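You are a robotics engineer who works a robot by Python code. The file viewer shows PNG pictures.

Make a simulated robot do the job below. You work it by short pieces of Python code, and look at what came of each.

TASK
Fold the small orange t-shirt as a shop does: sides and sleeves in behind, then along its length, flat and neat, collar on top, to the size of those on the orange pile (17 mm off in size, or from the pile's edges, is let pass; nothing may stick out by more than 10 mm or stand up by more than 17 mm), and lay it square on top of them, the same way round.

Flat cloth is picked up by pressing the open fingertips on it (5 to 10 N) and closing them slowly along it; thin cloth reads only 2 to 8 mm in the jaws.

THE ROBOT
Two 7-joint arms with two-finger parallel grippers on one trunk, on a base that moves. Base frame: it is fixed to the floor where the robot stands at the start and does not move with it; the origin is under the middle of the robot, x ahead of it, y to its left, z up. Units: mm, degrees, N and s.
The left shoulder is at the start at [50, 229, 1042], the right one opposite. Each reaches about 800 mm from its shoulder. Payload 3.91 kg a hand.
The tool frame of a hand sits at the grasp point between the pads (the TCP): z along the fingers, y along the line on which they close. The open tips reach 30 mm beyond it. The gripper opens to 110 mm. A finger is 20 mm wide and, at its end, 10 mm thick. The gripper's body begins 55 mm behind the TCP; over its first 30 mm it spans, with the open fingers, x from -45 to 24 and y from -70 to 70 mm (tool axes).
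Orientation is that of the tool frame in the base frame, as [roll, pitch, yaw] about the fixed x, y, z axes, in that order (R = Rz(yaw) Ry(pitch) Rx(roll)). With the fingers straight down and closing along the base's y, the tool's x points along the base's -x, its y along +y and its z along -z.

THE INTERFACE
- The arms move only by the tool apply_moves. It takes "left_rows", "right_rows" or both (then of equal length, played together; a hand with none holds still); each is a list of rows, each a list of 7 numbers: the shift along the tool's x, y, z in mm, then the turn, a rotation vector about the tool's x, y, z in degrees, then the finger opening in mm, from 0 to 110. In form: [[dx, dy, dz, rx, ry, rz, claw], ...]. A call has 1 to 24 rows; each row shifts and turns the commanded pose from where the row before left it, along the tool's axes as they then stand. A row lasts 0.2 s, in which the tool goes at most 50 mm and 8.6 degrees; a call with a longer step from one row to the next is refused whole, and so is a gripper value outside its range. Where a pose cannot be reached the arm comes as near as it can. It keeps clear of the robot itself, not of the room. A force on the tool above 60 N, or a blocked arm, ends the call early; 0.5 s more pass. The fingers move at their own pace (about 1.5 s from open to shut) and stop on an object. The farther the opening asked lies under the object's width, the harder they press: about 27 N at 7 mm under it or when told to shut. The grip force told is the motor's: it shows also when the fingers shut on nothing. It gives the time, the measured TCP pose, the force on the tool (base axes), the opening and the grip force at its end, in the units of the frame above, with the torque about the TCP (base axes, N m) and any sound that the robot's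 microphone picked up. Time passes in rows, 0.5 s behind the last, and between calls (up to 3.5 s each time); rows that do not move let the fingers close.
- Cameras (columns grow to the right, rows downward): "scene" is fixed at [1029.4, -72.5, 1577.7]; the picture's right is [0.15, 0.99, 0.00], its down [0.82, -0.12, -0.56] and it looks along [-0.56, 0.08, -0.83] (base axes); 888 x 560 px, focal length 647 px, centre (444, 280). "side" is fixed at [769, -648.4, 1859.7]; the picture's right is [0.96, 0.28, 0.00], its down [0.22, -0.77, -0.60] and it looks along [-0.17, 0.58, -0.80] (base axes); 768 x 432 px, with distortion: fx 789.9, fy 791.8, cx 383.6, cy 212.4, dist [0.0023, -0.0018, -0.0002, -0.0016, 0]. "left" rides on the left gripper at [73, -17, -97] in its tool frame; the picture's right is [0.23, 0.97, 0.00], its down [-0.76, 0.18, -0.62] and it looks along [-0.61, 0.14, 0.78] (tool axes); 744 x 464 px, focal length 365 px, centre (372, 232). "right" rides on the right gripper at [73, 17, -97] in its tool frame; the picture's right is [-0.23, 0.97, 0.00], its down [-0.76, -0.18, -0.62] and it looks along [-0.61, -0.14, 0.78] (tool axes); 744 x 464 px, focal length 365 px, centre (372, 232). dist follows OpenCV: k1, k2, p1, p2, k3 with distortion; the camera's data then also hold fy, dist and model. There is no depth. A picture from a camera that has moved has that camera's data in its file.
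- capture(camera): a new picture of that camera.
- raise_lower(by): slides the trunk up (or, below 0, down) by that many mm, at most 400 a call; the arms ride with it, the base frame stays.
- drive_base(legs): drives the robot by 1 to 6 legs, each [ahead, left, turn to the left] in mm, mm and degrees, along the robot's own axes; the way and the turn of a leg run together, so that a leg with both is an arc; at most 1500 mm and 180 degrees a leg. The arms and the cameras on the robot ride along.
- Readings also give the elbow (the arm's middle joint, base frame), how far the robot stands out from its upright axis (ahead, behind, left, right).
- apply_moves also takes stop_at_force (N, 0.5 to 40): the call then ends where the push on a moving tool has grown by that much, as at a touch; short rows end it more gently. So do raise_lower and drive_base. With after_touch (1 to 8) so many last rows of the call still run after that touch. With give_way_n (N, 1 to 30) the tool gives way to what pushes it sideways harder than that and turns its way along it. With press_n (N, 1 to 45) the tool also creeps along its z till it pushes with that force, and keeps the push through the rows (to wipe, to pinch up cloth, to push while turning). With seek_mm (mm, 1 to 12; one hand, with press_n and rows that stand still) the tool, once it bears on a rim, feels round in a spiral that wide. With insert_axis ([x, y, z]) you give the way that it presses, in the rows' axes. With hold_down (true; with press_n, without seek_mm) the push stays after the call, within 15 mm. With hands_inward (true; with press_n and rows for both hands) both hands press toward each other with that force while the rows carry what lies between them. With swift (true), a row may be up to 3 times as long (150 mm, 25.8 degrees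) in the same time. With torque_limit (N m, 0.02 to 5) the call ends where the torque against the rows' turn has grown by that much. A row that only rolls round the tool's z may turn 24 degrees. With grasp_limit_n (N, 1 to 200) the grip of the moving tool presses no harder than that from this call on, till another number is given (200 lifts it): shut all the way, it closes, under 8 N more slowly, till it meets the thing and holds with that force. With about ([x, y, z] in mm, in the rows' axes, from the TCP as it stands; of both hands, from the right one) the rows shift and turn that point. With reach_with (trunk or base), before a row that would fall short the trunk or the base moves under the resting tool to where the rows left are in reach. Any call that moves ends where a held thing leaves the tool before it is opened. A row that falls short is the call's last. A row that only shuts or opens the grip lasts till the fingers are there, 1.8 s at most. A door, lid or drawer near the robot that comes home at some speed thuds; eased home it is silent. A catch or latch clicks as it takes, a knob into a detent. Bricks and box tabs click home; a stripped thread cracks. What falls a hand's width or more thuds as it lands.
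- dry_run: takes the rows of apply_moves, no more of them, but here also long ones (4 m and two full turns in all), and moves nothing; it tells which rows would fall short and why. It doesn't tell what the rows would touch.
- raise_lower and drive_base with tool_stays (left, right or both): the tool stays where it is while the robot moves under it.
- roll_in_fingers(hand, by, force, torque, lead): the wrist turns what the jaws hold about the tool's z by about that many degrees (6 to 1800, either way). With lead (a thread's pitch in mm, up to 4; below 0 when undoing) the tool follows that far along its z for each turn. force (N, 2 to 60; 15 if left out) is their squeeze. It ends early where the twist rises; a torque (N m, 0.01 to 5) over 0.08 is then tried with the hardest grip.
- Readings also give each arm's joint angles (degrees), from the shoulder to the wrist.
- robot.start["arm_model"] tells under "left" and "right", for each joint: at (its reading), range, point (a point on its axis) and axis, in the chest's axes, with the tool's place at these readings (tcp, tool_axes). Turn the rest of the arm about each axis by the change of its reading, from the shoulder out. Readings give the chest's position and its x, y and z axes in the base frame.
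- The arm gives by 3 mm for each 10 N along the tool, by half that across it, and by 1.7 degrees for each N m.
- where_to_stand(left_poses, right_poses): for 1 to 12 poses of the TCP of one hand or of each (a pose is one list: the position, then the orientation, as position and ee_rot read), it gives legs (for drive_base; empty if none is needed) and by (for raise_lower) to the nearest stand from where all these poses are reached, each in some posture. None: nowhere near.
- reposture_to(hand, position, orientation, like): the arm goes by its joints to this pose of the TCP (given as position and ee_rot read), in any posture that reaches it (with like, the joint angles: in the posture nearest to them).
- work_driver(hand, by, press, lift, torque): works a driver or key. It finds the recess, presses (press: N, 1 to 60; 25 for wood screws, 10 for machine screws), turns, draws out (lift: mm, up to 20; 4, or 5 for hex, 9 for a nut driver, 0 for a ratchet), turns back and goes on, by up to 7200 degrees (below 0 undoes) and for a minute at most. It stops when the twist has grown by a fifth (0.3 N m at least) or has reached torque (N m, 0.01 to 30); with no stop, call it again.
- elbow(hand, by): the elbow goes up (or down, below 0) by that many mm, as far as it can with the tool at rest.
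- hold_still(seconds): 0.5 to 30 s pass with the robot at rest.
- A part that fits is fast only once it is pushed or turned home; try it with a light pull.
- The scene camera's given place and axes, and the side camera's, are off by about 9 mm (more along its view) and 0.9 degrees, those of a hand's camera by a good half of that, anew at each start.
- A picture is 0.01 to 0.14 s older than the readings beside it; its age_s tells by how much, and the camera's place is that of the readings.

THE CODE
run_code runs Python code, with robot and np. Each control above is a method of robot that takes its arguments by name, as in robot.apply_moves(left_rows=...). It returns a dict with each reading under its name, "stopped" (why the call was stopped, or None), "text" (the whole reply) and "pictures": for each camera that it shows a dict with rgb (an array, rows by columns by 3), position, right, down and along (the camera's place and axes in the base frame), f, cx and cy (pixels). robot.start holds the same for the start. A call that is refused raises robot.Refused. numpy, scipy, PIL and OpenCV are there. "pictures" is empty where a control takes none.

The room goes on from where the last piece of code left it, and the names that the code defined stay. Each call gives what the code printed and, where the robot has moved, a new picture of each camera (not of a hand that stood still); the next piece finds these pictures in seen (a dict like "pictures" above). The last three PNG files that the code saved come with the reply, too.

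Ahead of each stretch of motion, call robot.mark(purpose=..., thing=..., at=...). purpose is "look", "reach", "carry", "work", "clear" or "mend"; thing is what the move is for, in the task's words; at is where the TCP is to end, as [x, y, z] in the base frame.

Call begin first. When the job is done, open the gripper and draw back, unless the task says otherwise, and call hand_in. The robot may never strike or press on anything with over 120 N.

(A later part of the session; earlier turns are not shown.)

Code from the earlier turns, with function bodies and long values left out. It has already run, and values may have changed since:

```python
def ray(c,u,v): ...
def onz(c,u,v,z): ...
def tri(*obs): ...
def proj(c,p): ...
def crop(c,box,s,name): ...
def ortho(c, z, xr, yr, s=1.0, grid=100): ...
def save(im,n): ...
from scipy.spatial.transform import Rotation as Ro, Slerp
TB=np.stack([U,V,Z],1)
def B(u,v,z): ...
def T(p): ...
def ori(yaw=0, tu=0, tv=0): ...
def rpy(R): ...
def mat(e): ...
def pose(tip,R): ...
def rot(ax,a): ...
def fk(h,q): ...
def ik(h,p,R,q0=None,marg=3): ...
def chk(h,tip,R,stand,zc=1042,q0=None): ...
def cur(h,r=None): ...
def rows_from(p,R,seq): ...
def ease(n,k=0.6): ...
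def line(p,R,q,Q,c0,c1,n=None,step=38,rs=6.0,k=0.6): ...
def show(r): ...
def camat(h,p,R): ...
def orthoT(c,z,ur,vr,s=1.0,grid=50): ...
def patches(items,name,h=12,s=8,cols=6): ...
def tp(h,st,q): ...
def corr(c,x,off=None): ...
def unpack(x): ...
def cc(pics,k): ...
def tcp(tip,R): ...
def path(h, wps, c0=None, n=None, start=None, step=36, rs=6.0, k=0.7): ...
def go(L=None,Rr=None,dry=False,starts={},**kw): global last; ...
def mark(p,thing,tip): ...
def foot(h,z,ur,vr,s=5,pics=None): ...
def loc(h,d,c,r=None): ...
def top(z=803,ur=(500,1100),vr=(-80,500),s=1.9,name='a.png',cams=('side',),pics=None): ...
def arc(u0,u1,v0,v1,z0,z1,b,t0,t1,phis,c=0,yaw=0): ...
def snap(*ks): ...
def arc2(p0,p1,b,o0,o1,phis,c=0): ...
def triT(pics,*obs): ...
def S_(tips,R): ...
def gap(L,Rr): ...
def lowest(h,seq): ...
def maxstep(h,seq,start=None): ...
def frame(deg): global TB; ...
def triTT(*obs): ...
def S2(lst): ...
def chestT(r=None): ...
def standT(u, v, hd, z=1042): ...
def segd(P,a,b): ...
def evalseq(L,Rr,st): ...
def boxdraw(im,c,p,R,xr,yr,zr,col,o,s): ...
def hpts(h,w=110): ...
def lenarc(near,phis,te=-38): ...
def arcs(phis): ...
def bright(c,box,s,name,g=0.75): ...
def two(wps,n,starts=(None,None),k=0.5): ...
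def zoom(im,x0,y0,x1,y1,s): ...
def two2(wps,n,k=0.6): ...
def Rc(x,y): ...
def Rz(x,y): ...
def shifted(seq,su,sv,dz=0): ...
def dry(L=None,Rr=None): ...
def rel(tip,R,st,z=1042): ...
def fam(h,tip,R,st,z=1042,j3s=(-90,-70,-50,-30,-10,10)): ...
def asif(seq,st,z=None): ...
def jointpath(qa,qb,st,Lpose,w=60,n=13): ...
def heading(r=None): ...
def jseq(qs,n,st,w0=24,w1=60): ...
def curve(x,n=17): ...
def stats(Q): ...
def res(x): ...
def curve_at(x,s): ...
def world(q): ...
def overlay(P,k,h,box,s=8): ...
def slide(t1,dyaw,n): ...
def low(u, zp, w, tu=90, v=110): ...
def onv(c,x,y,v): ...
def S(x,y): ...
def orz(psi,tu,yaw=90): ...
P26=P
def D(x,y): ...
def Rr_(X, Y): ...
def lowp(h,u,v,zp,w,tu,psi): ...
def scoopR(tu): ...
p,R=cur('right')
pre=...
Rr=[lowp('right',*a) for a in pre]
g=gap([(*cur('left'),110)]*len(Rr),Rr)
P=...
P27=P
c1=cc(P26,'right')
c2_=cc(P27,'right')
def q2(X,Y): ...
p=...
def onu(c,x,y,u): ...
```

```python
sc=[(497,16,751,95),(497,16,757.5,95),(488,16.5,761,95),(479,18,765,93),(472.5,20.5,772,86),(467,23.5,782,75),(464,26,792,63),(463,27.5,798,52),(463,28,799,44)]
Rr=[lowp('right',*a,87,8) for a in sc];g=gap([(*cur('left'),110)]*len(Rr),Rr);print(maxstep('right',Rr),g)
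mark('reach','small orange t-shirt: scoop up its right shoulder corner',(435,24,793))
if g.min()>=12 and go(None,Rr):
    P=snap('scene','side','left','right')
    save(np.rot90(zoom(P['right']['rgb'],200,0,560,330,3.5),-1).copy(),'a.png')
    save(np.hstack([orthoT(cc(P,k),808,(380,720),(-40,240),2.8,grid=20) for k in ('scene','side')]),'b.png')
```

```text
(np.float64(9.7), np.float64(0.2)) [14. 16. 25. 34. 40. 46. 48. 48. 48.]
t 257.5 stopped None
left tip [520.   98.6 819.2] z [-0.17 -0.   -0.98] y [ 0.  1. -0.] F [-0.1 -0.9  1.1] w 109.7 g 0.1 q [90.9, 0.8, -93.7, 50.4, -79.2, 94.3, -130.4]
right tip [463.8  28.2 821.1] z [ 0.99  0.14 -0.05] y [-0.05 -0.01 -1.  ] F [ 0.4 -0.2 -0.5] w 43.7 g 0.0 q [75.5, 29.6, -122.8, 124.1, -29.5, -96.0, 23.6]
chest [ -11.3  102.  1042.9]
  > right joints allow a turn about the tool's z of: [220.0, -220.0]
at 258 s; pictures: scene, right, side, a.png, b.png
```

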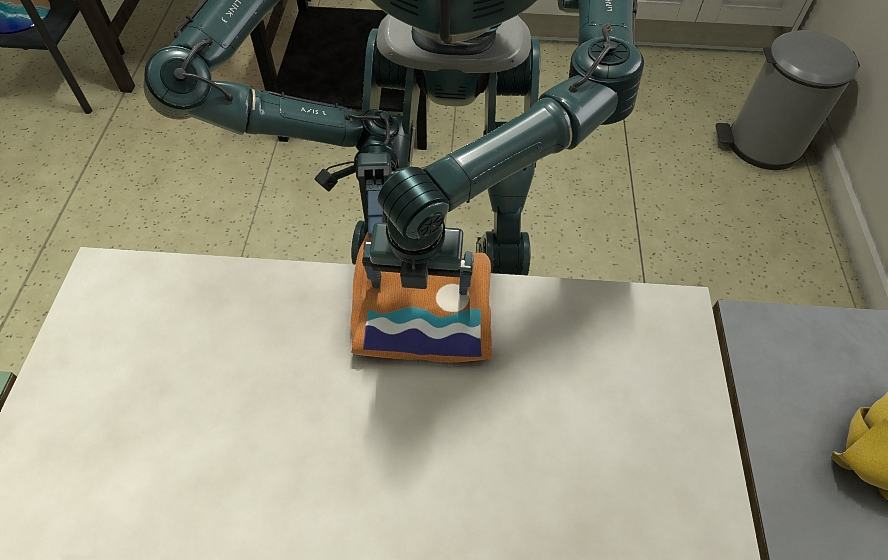

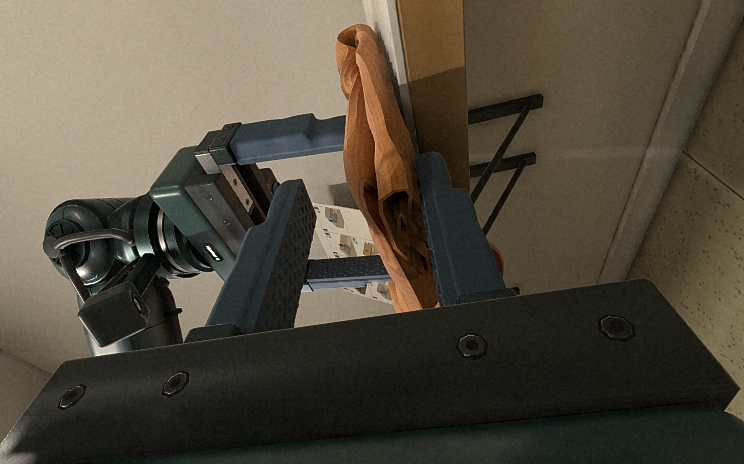

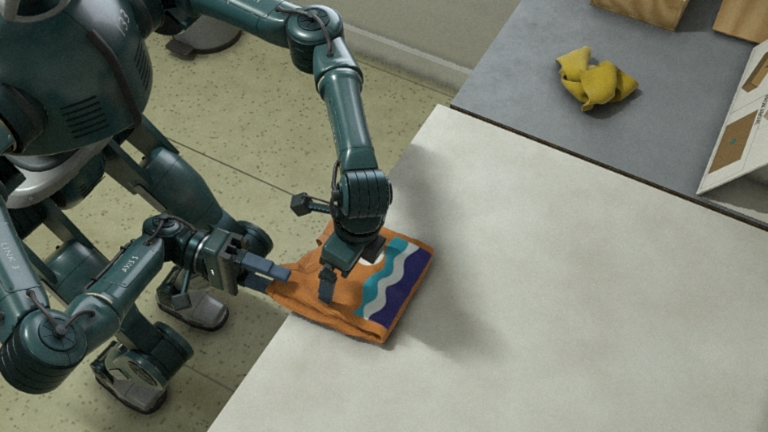

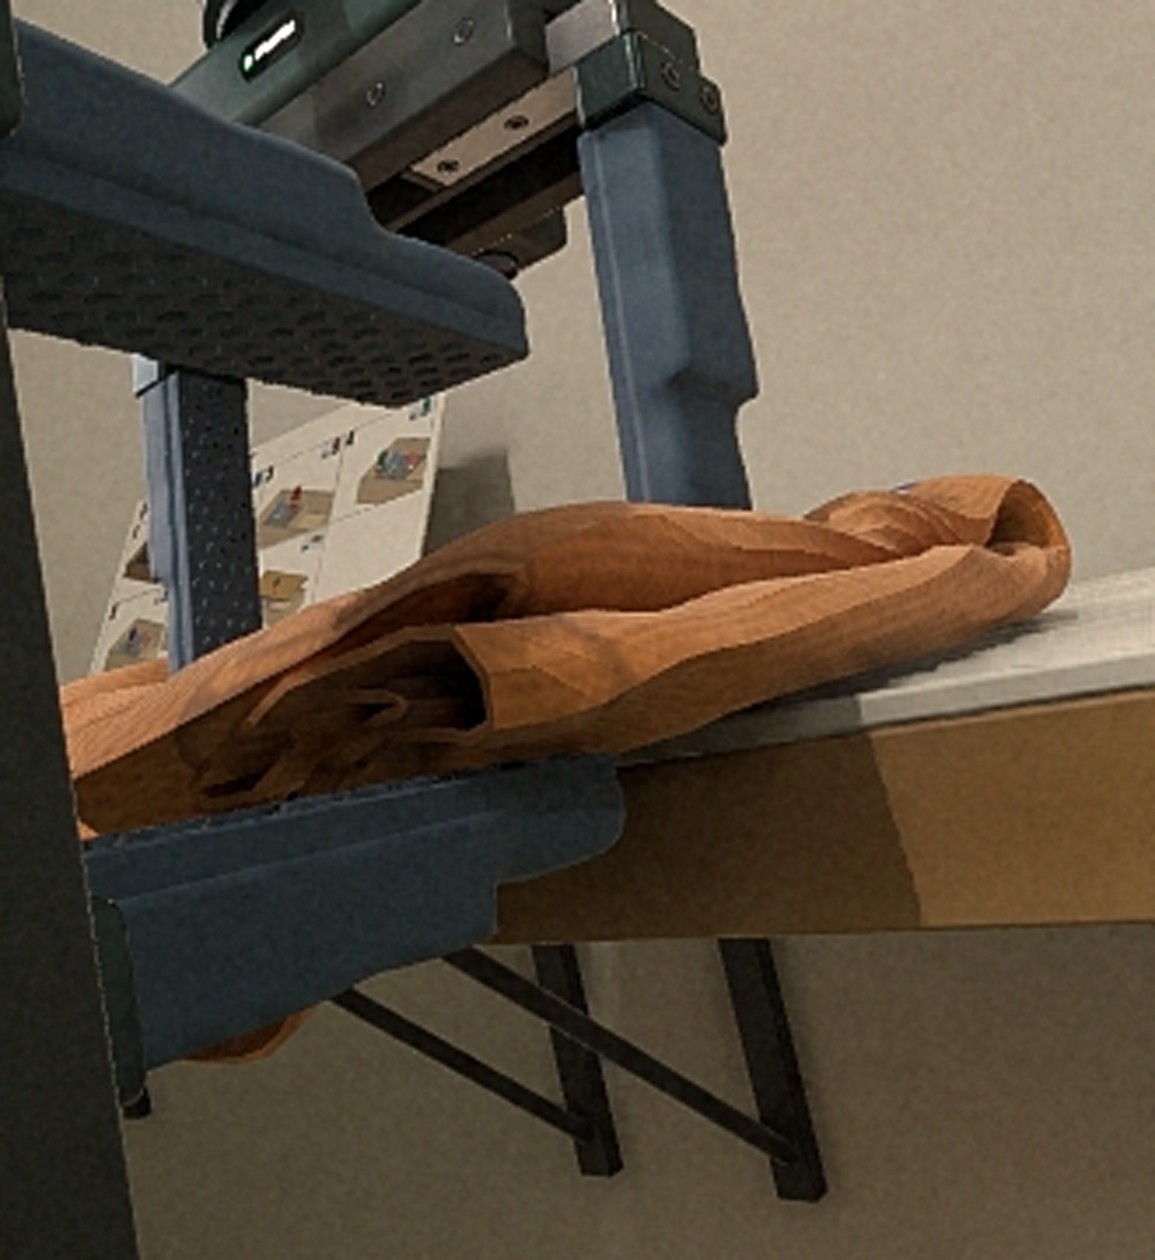

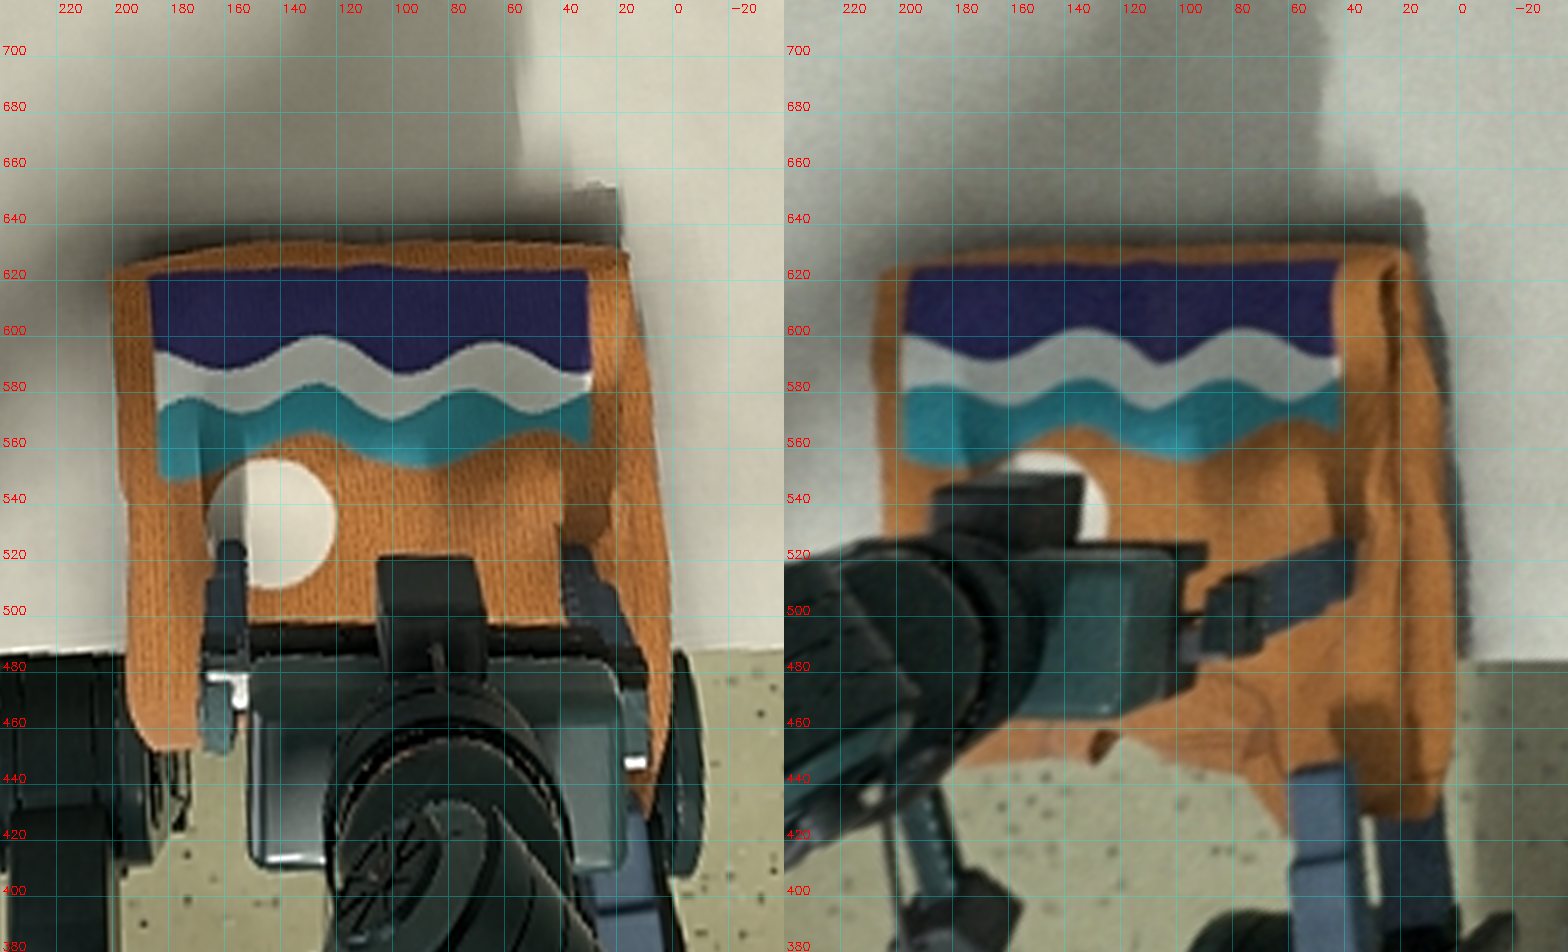

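```python
sc=[(464,28,792,51),(466.5,28,784,59),(469.5,29,778,65),(470,33,777,66),(470,37,778,65),(467,39,785,58),(464.5,39.5,793,50),(463.5,39,799,44)]
Rr=[lowp('right',*a,87,8) for a in sc];g=gap([(*cur('left'),110)]*len(Rr),Rr);print(maxstep('right',Rr),g)
mark('mend','small orange t-shirt: tuck the hem corner under the shoulder',(435,35,793))
if g.min()>=12 and go(None,Rr):
    P=snap('scene','side','left','right')
    save(np.rot90(zoom(P['right']['rgb'],200,0,560,330,3.5),-1).copy(),'a.png')
    save(np.hstack([orthoT(cc(P,k),808,(380,720),(-40,240),2.8,grid=20) for k in ('scene','side')]),'b.png')
```

```text
(np.float64(5.1), np.float64(0.4)) [46. 43. 40. 39. 39. 42. 45. 46.]
t 260.3 stopped None
left tip [520.   98.6 819.2] z [-0.17 -0.   -0.98] y [ 0.  1. -0.] F [-0.  -0.8  1.1] w 109.7 g 0.0 q [90.9, 0.8, -93.7, 50.4, -79.2, 94.3, -130.4]
right tip [464.2  39.3 821.1] z [ 0.99  0.14 -0.05] y [-0.05 -0.01 -1.  ] F [0.4 0.2 0.2] w 44.2 g 0.0 q [74.6, 28.2, -121.4, 123.2, -29.3, -95.9, 23.1]
chest [ -11.4  102.  1042.9]
  > right joints allow a turn about the tool's z of: [210.0, -220.0]
at 260 s; pictures: scene, right, side, a.png, b.png
```

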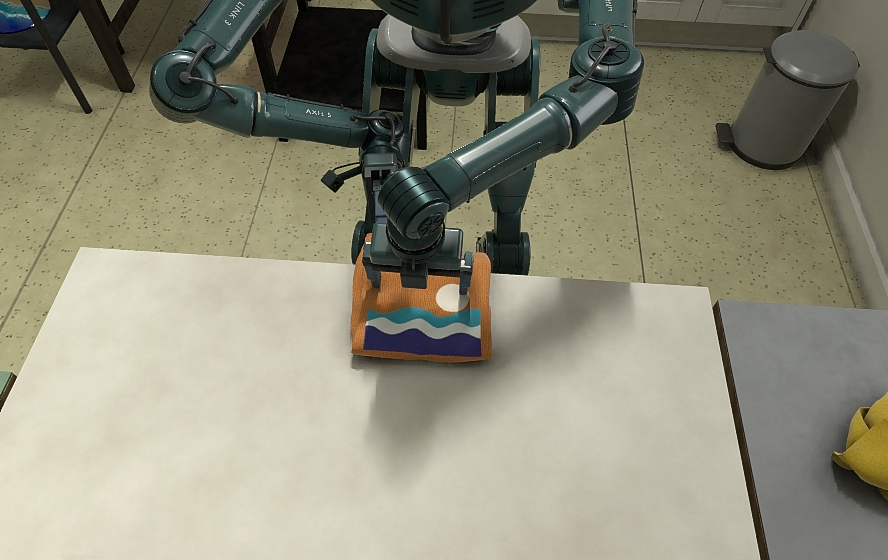

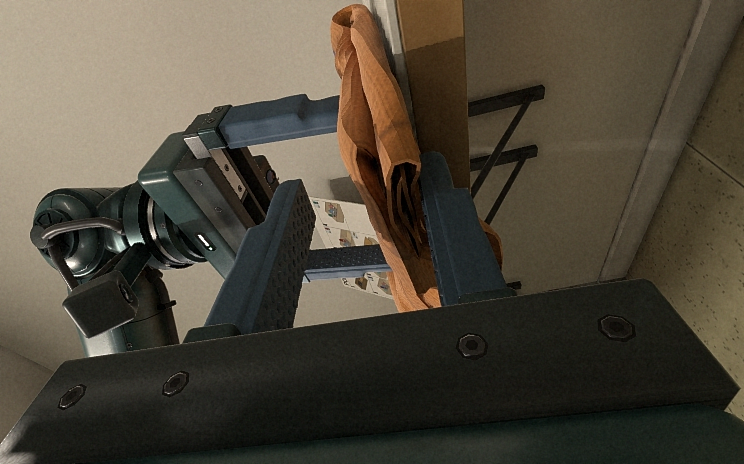

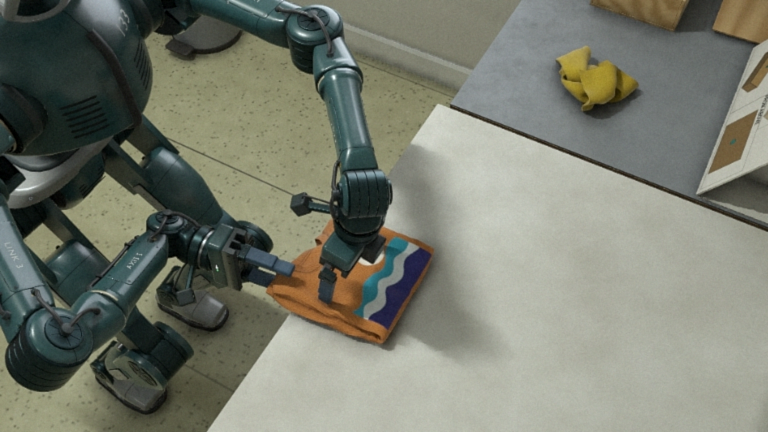

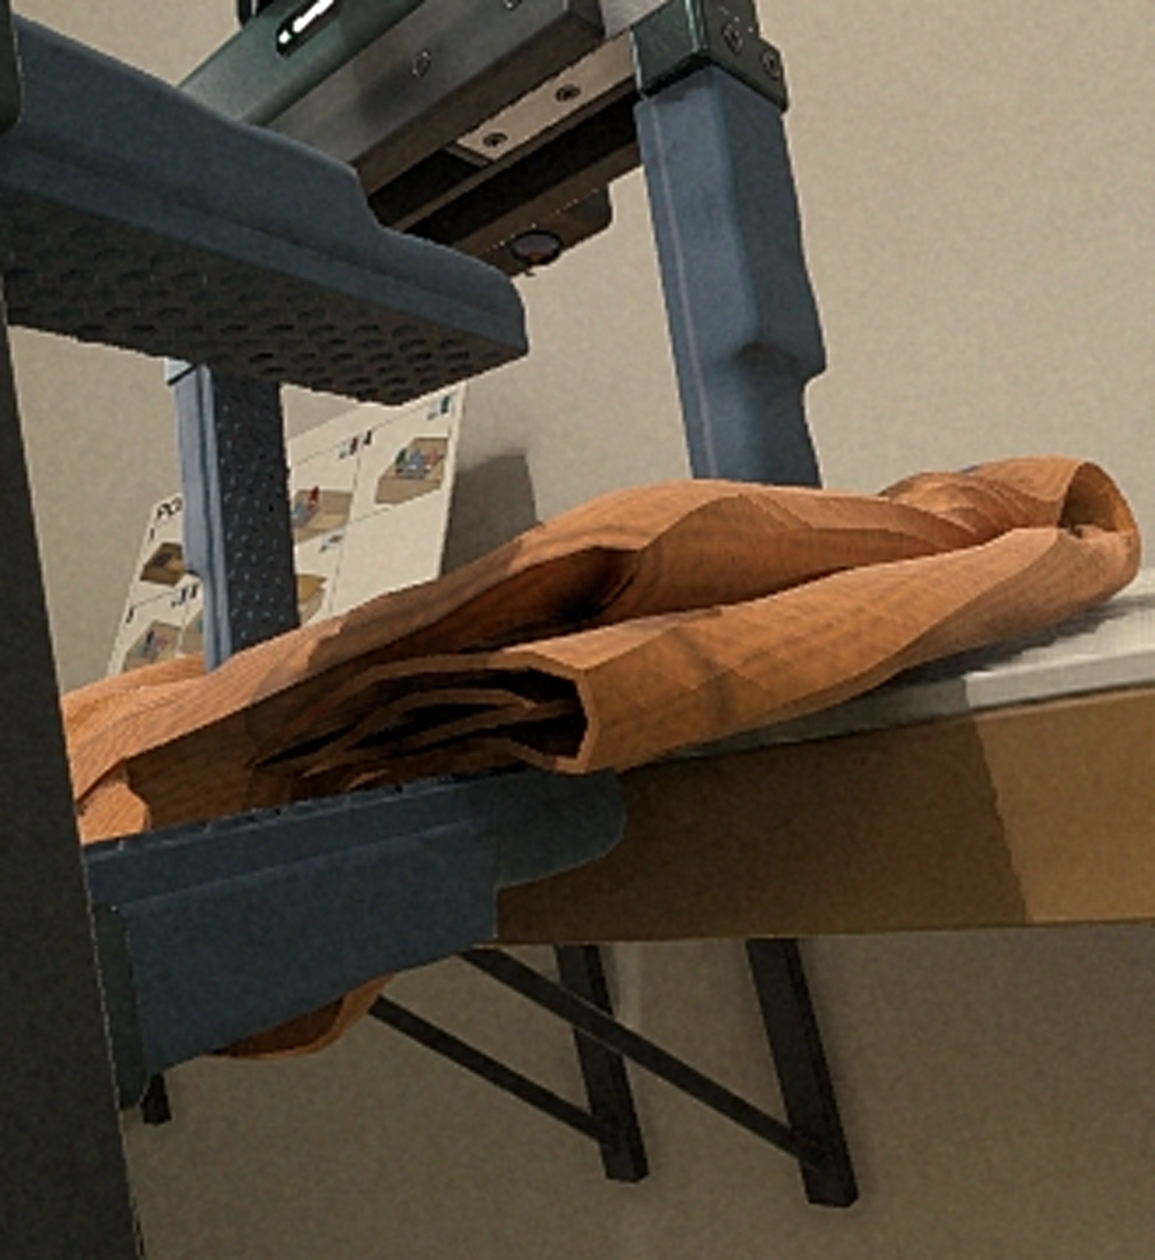

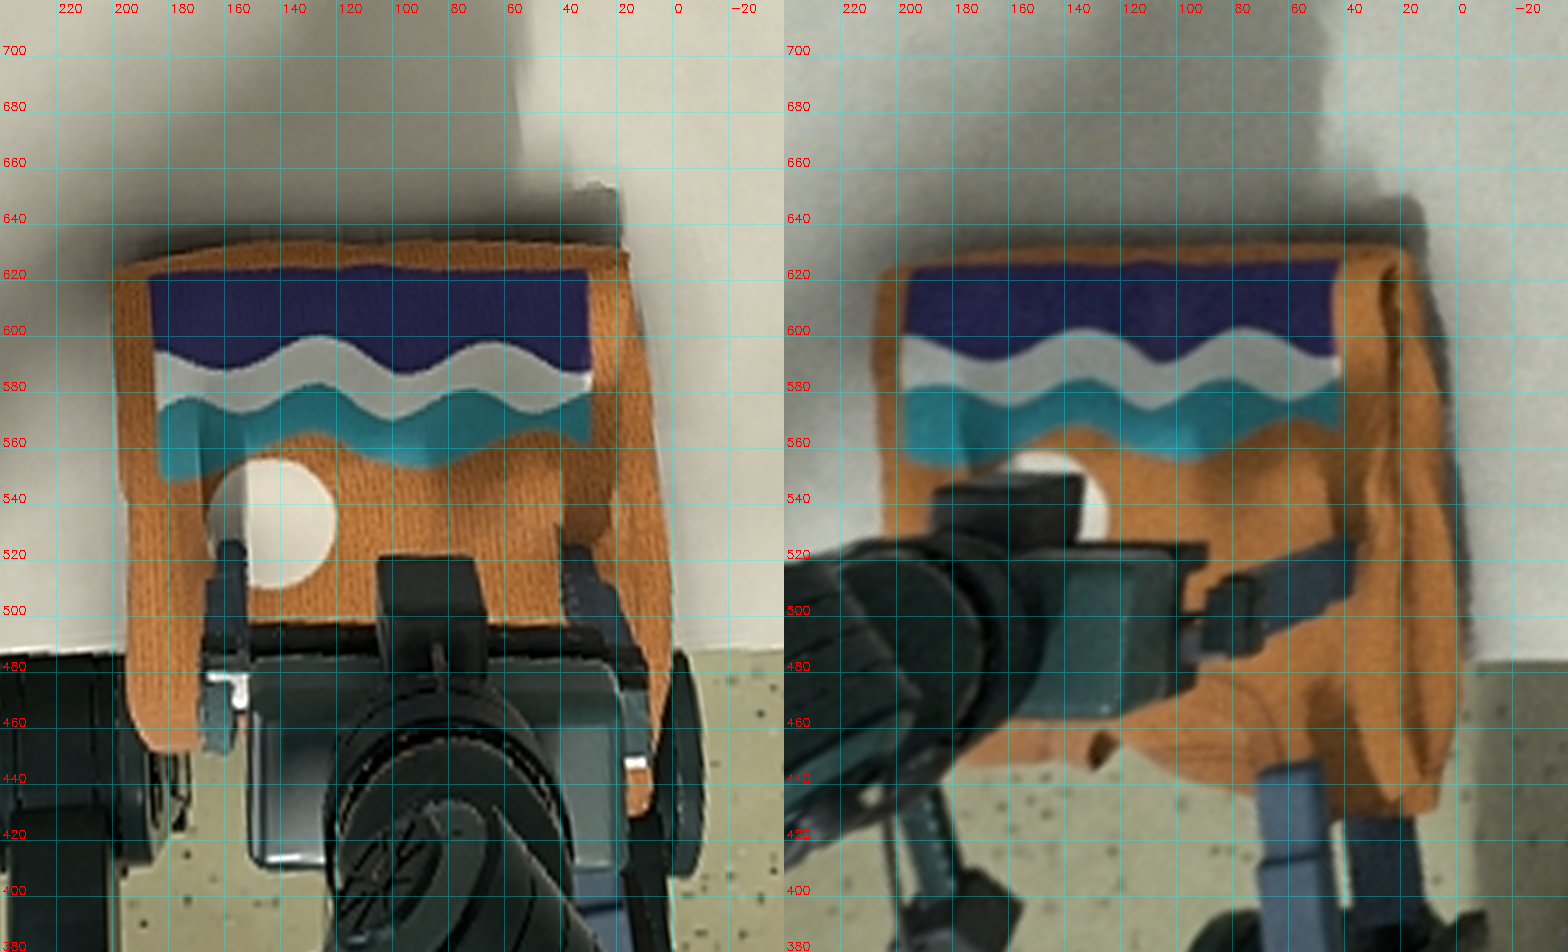

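```python
P28=P
save(zoom(P['side']['rgb'],250,255,340,335,12),'a.png')
c=cc(P,'right');cd=cc(P,'side')
for n,a in[('shoulder',(637,550)),('hem top',(586,670)),('hem low',(590,765))]:
    for v in(0,5,10,15):
        q=onv(c,*q2(*a),v);print(n,q,((proj(cd,B(*q))[0]+.5-[250,255])*12).round(0))
```

```text
shoulder [434.1   0.  814.2] [171. 477.]
shoulder [442.1   5.  815. ] [245. 470.]
shoulder [450.2  10.  815.8] [319. 464.]
shoulder [458.2  15.  816.6] [392. 457.]
hem top [424.1   0.  806. ] [114. 477.]
hem top [431.2   5.  806. ] [182. 471.]
hem top [438.3  10.  806. ] [249. 464.]
hem top [445.4  15.  806. ] [317. 458.]
hem low [422.2   0.  799.5] [108. 497.]
hem low [429.1   5.  798.9] [175. 492.]
hem low [436.   10.  798.3] [241. 488.]
hem low [442.9  15.  797.7] [308. 483.]
at 260 s; pictures: a.png
```

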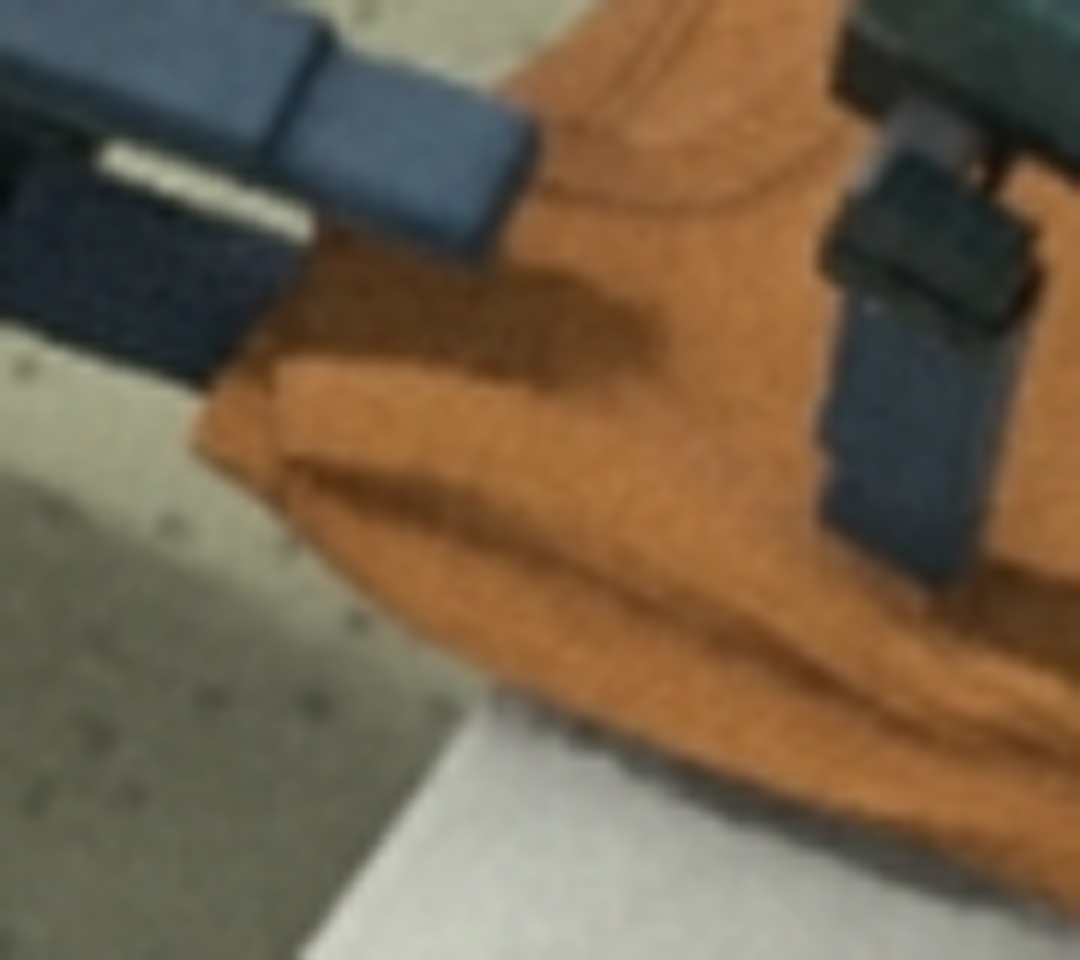

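```python
pl,Rl=cur('left');piv=B(520,158.6,819.2)
def rollL(a):
    M=Ro.from_rotvec(TB[:,0]*np.radians(a)).as_matrix();return (piv+M@(pl-piv),M@Rl,110)
Rr=[lowp('right',*a) for a in[(464,39,799,44,85,8),(464.5,38.5,799,43,80,8),(465,38,799,42,73,8),(465.5,37.5,799,40,66,8),(466,37,799,37,60,8),(466,37,799,31,58,8),(466,37,799,24,58,8),(466,37,799,17,58,8),(466,37,799,11,58,8)]]
p,R,_=lowp('right',466,37,799,8,58,8);Rr+=[(p,R,0)]*2
L=[rollL(a) for a in(-2,-5,-7.5)];L+=[L[-1]]*(len(Rr)-3)
g=gap(L,Rr);print(maxstep('right',Rr),g)
mark('reach','small orange t-shirt: grip its right shoulder corner',(443,34,788))
if g.min()>=12 and go(L,Rr):
    P=snap('scene','side','left','right')
    save(np.rot90(zoom(P['right']['rgb'],200,0,560,330,3.5),-1).copy(),'a.png')
    save(np.hstack([orthoT(cc(P,k),812,(380,720),(-40,240),2.8,grid=20) for k in ('scene','side')]),'b.png')
```

```text
(np.float64(4.5), np.float64(7.0)) [43. 38. 31. 25. 20. 22. 27. 33. 38. 45. 45.]
t 262.7 stopped None
left tip [520.   98.8 827.2] z [-0.17 -0.13 -0.98] y [ 0.    0.99 -0.13] F [-0.1 -0.6  0.5] w 109.7 g 0.1 q [90.1, 6.1, -90.4, 55.8, -77.3, 90.7, -130.9]
right tip [469.4  38.4 805.6] z [ 0.85  0.12 -0.52] y [-0.52 -0.07 -0.85] F [1.8 1.  5.2] w 7.8 g 20.8 q [82.7, 32.1, -109.5, 127.1, 11.0, -82.7, 13.0]
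chest [ -11.5  102.1 1042.8]
  > left joints allow a turn about the tool's z of: [40.0, -310.0]
  > right joints allow a turn about the tool's z of: [240.0, -230.0]
at 263 s; pictures: scene, right, left, side, a.png, b.png
```

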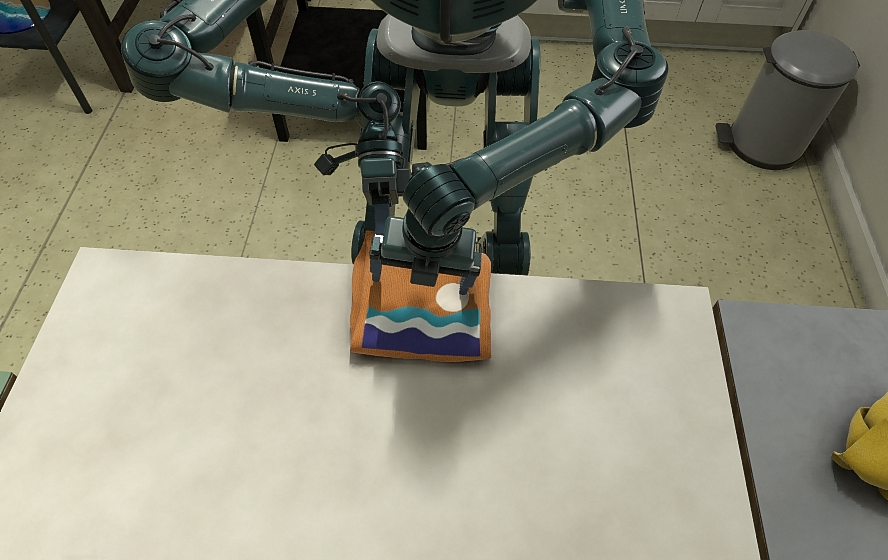

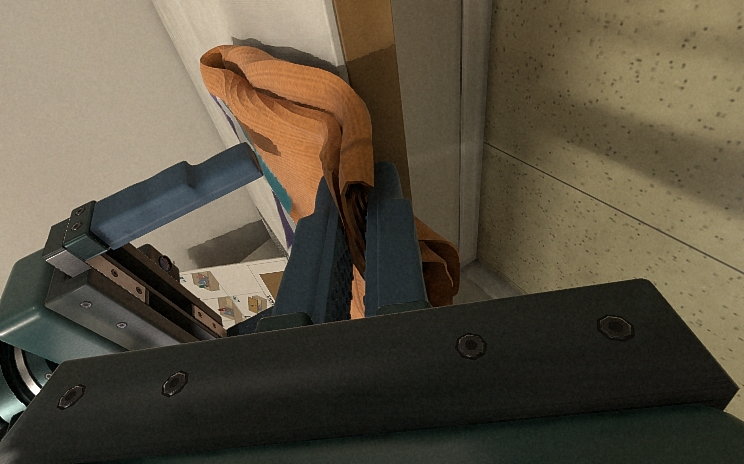

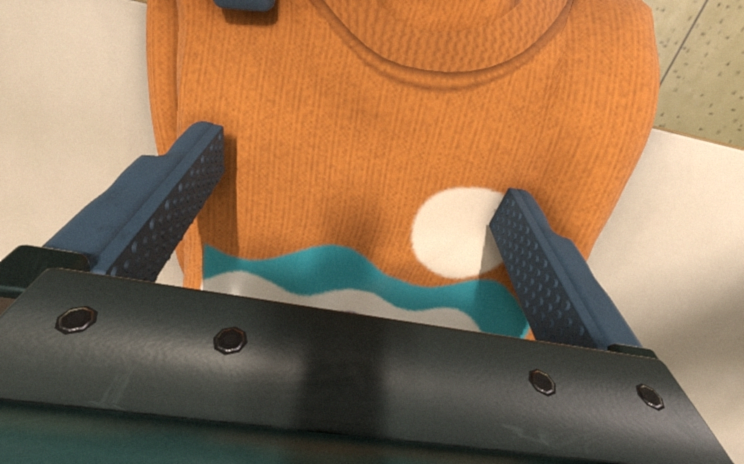

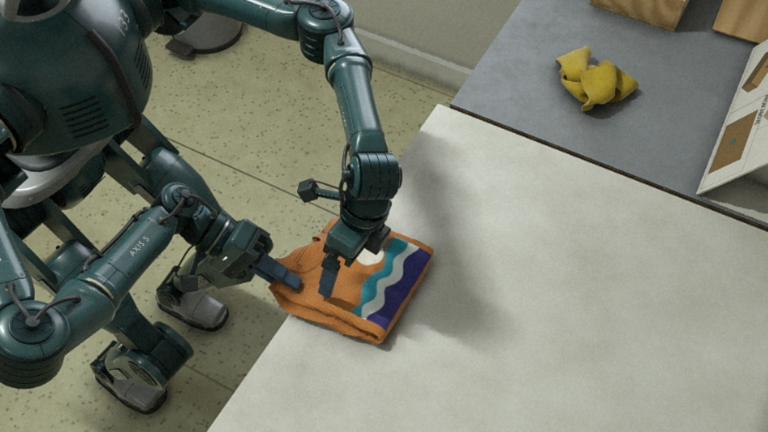

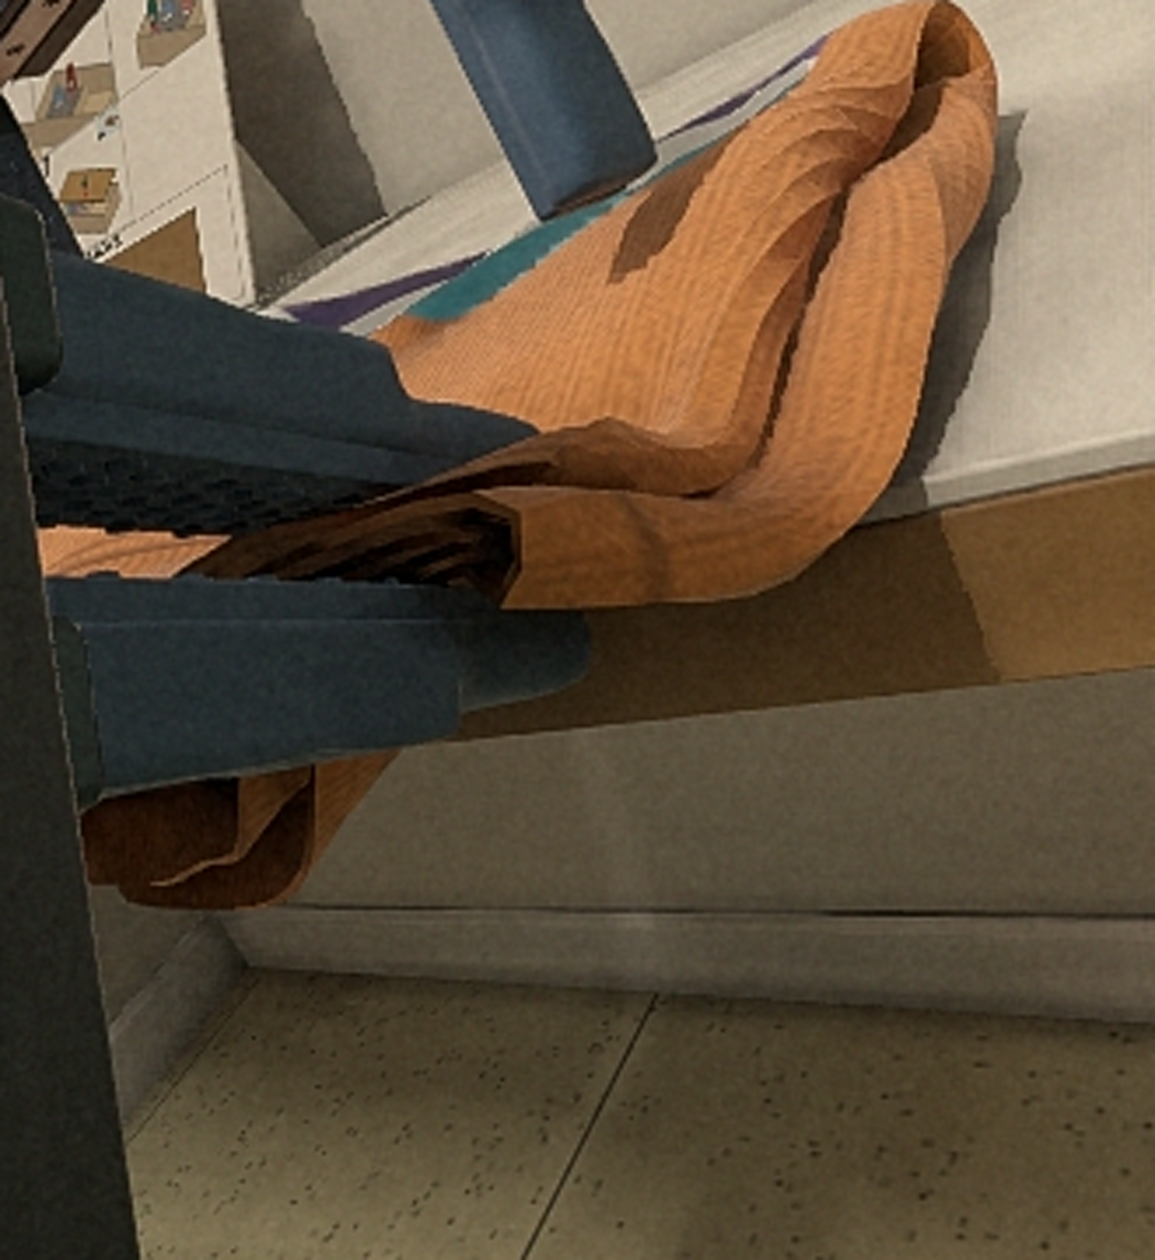

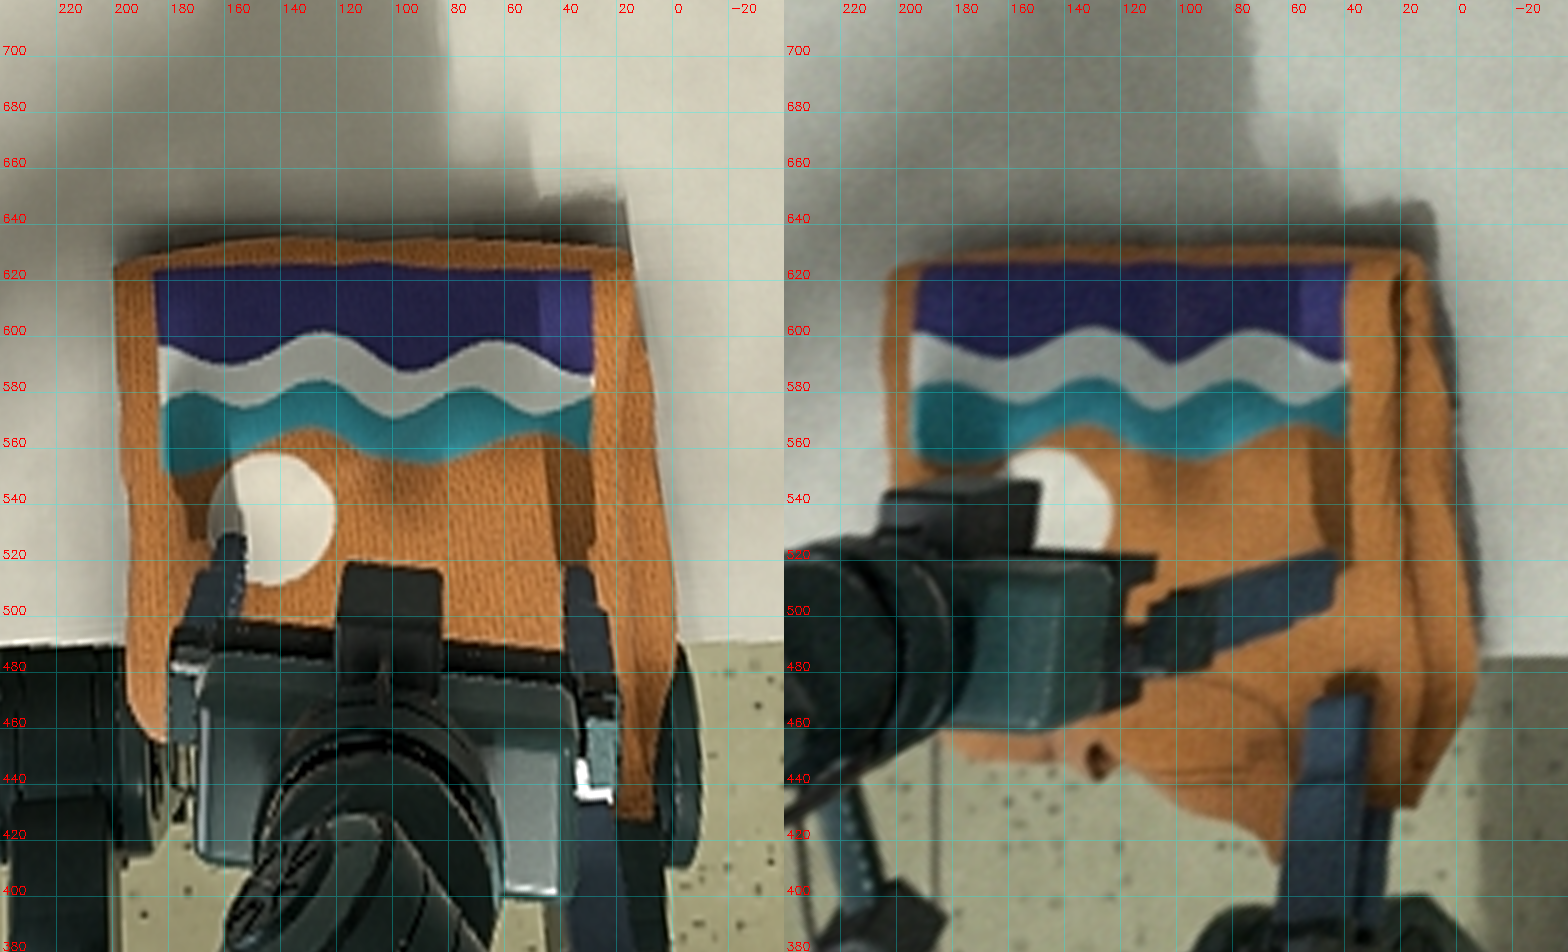

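```python
p1,R1,_=lowp('left',408,180,772,100,58,-10);t1=T(p1+30*R1[:,2])
L=path('left',[((516,108,856),ori(4,-5,-6),108),((478,160,868),orz(-4,20,42),104),((440,180,842),orz(-8,44,74),100),(t1,R1,100)],n=22,c0=110,k=0.4)
pr,Rq=cur('right');Rr=[(pr+np.array([0,0,min(4,2*(i+1))]),Rq,0) for i in range(len(L))]
g=gap(L,Rr);print(maxstep('left',L),g,lowest('left',L))
print(np.array([T(p+30*R[:,2]+sg*R[:,1]*w/2) for p,R,w in L[::2] for sg in(-1,)]).round(0).tolist())
print(dry(L,Rr))
```

```text
(np.float64(17.3), np.float64(5.9)) [51. 57. 59. 62. 62. 57. 53. 48. 43. 37. 38. 40. 44. 41. 37. 33. 30. 30. 29. 28. 27. 27.] [834.9 848.6 851.3 853.7 855.3 855.8 855.8 855.  853.7 851.8 847.  840.  832.  823.3 814.7 806.4 798.8 791.1 783.3 776.  769.3 763.5]
[[520.0, 49.0, 850.0], [520.0, 60.0, 864.0], [519.0, 74.0, 869.0], [516.0, 92.0, 874.0], [511.0, 110.0, 878.0], [504.0, 125.0, 882.0], [492.0, 140.0, 883.0], [480.0, 153.0, 880.0], [472.0, 162.0, 875.0], [466.0, 167.0, 869.0], [462.0, 170.0, 861.0]]
every row is in reach
at 263 s; pictures: scene, side
```

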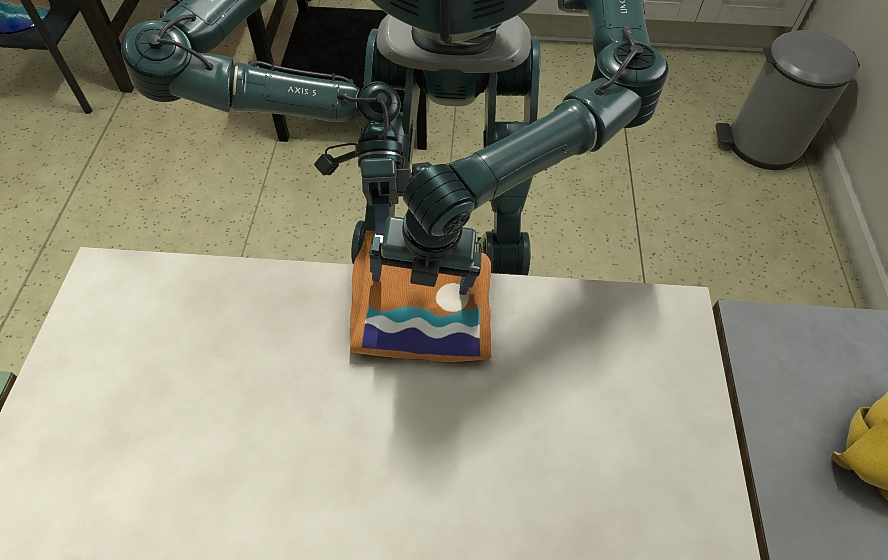

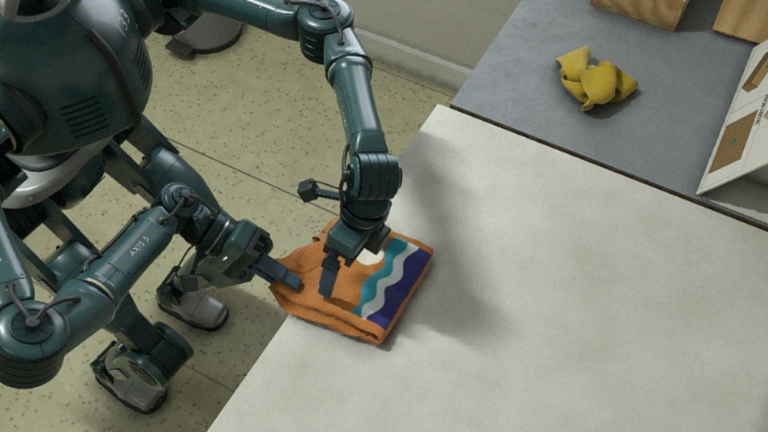

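```python
mark('reach','small orange t-shirt: its left shoulder corner',(t1[0]-25,t1[1]+4,t1[2]-14))
if go(L,Rr):
    P=snap('scene','side','left','right')
    save(np.rot90(zoom(P['left']['rgb'],200,0,560,330,3.5),-1).copy(),'a.png')
    save(np.hstack([orthoT(cc(P,k),812,(380,720),(-40,240),2.8,grid=20) for k in ('scene','side')]),'b.png')
```

```text
t 267.7 stopped None
left tip [434.3 175.9 814.5] z [ 0.83 -0.15 -0.53] y [-0.52  0.09 -0.85] F [0.2 0.2 0.1] w 100.7 g 0.1 q [104.8, 24.5, -131.5, 135.5, -164.1, 80.6, 34.8]
right tip [468.6  38.1 807. ] z [ 0.84  0.12 -0.53] y [-0.52 -0.07 -0.85] F [ 0.7 -0.5  3.1] w 7.6 g 20.0 q [82.9, 32.2, -109.3, 127.4, 11.7, -82.9, 12.8]
chest [ -11.3  102.3 1043.1]
  > left joints allow a turn about the tool's z of: [230.0, -140.0]
  > right joints allow a turn about the tool's z of: [240.0, -230.0]
at 268 s; pictures: scene, left, side, a.png, b.png
```

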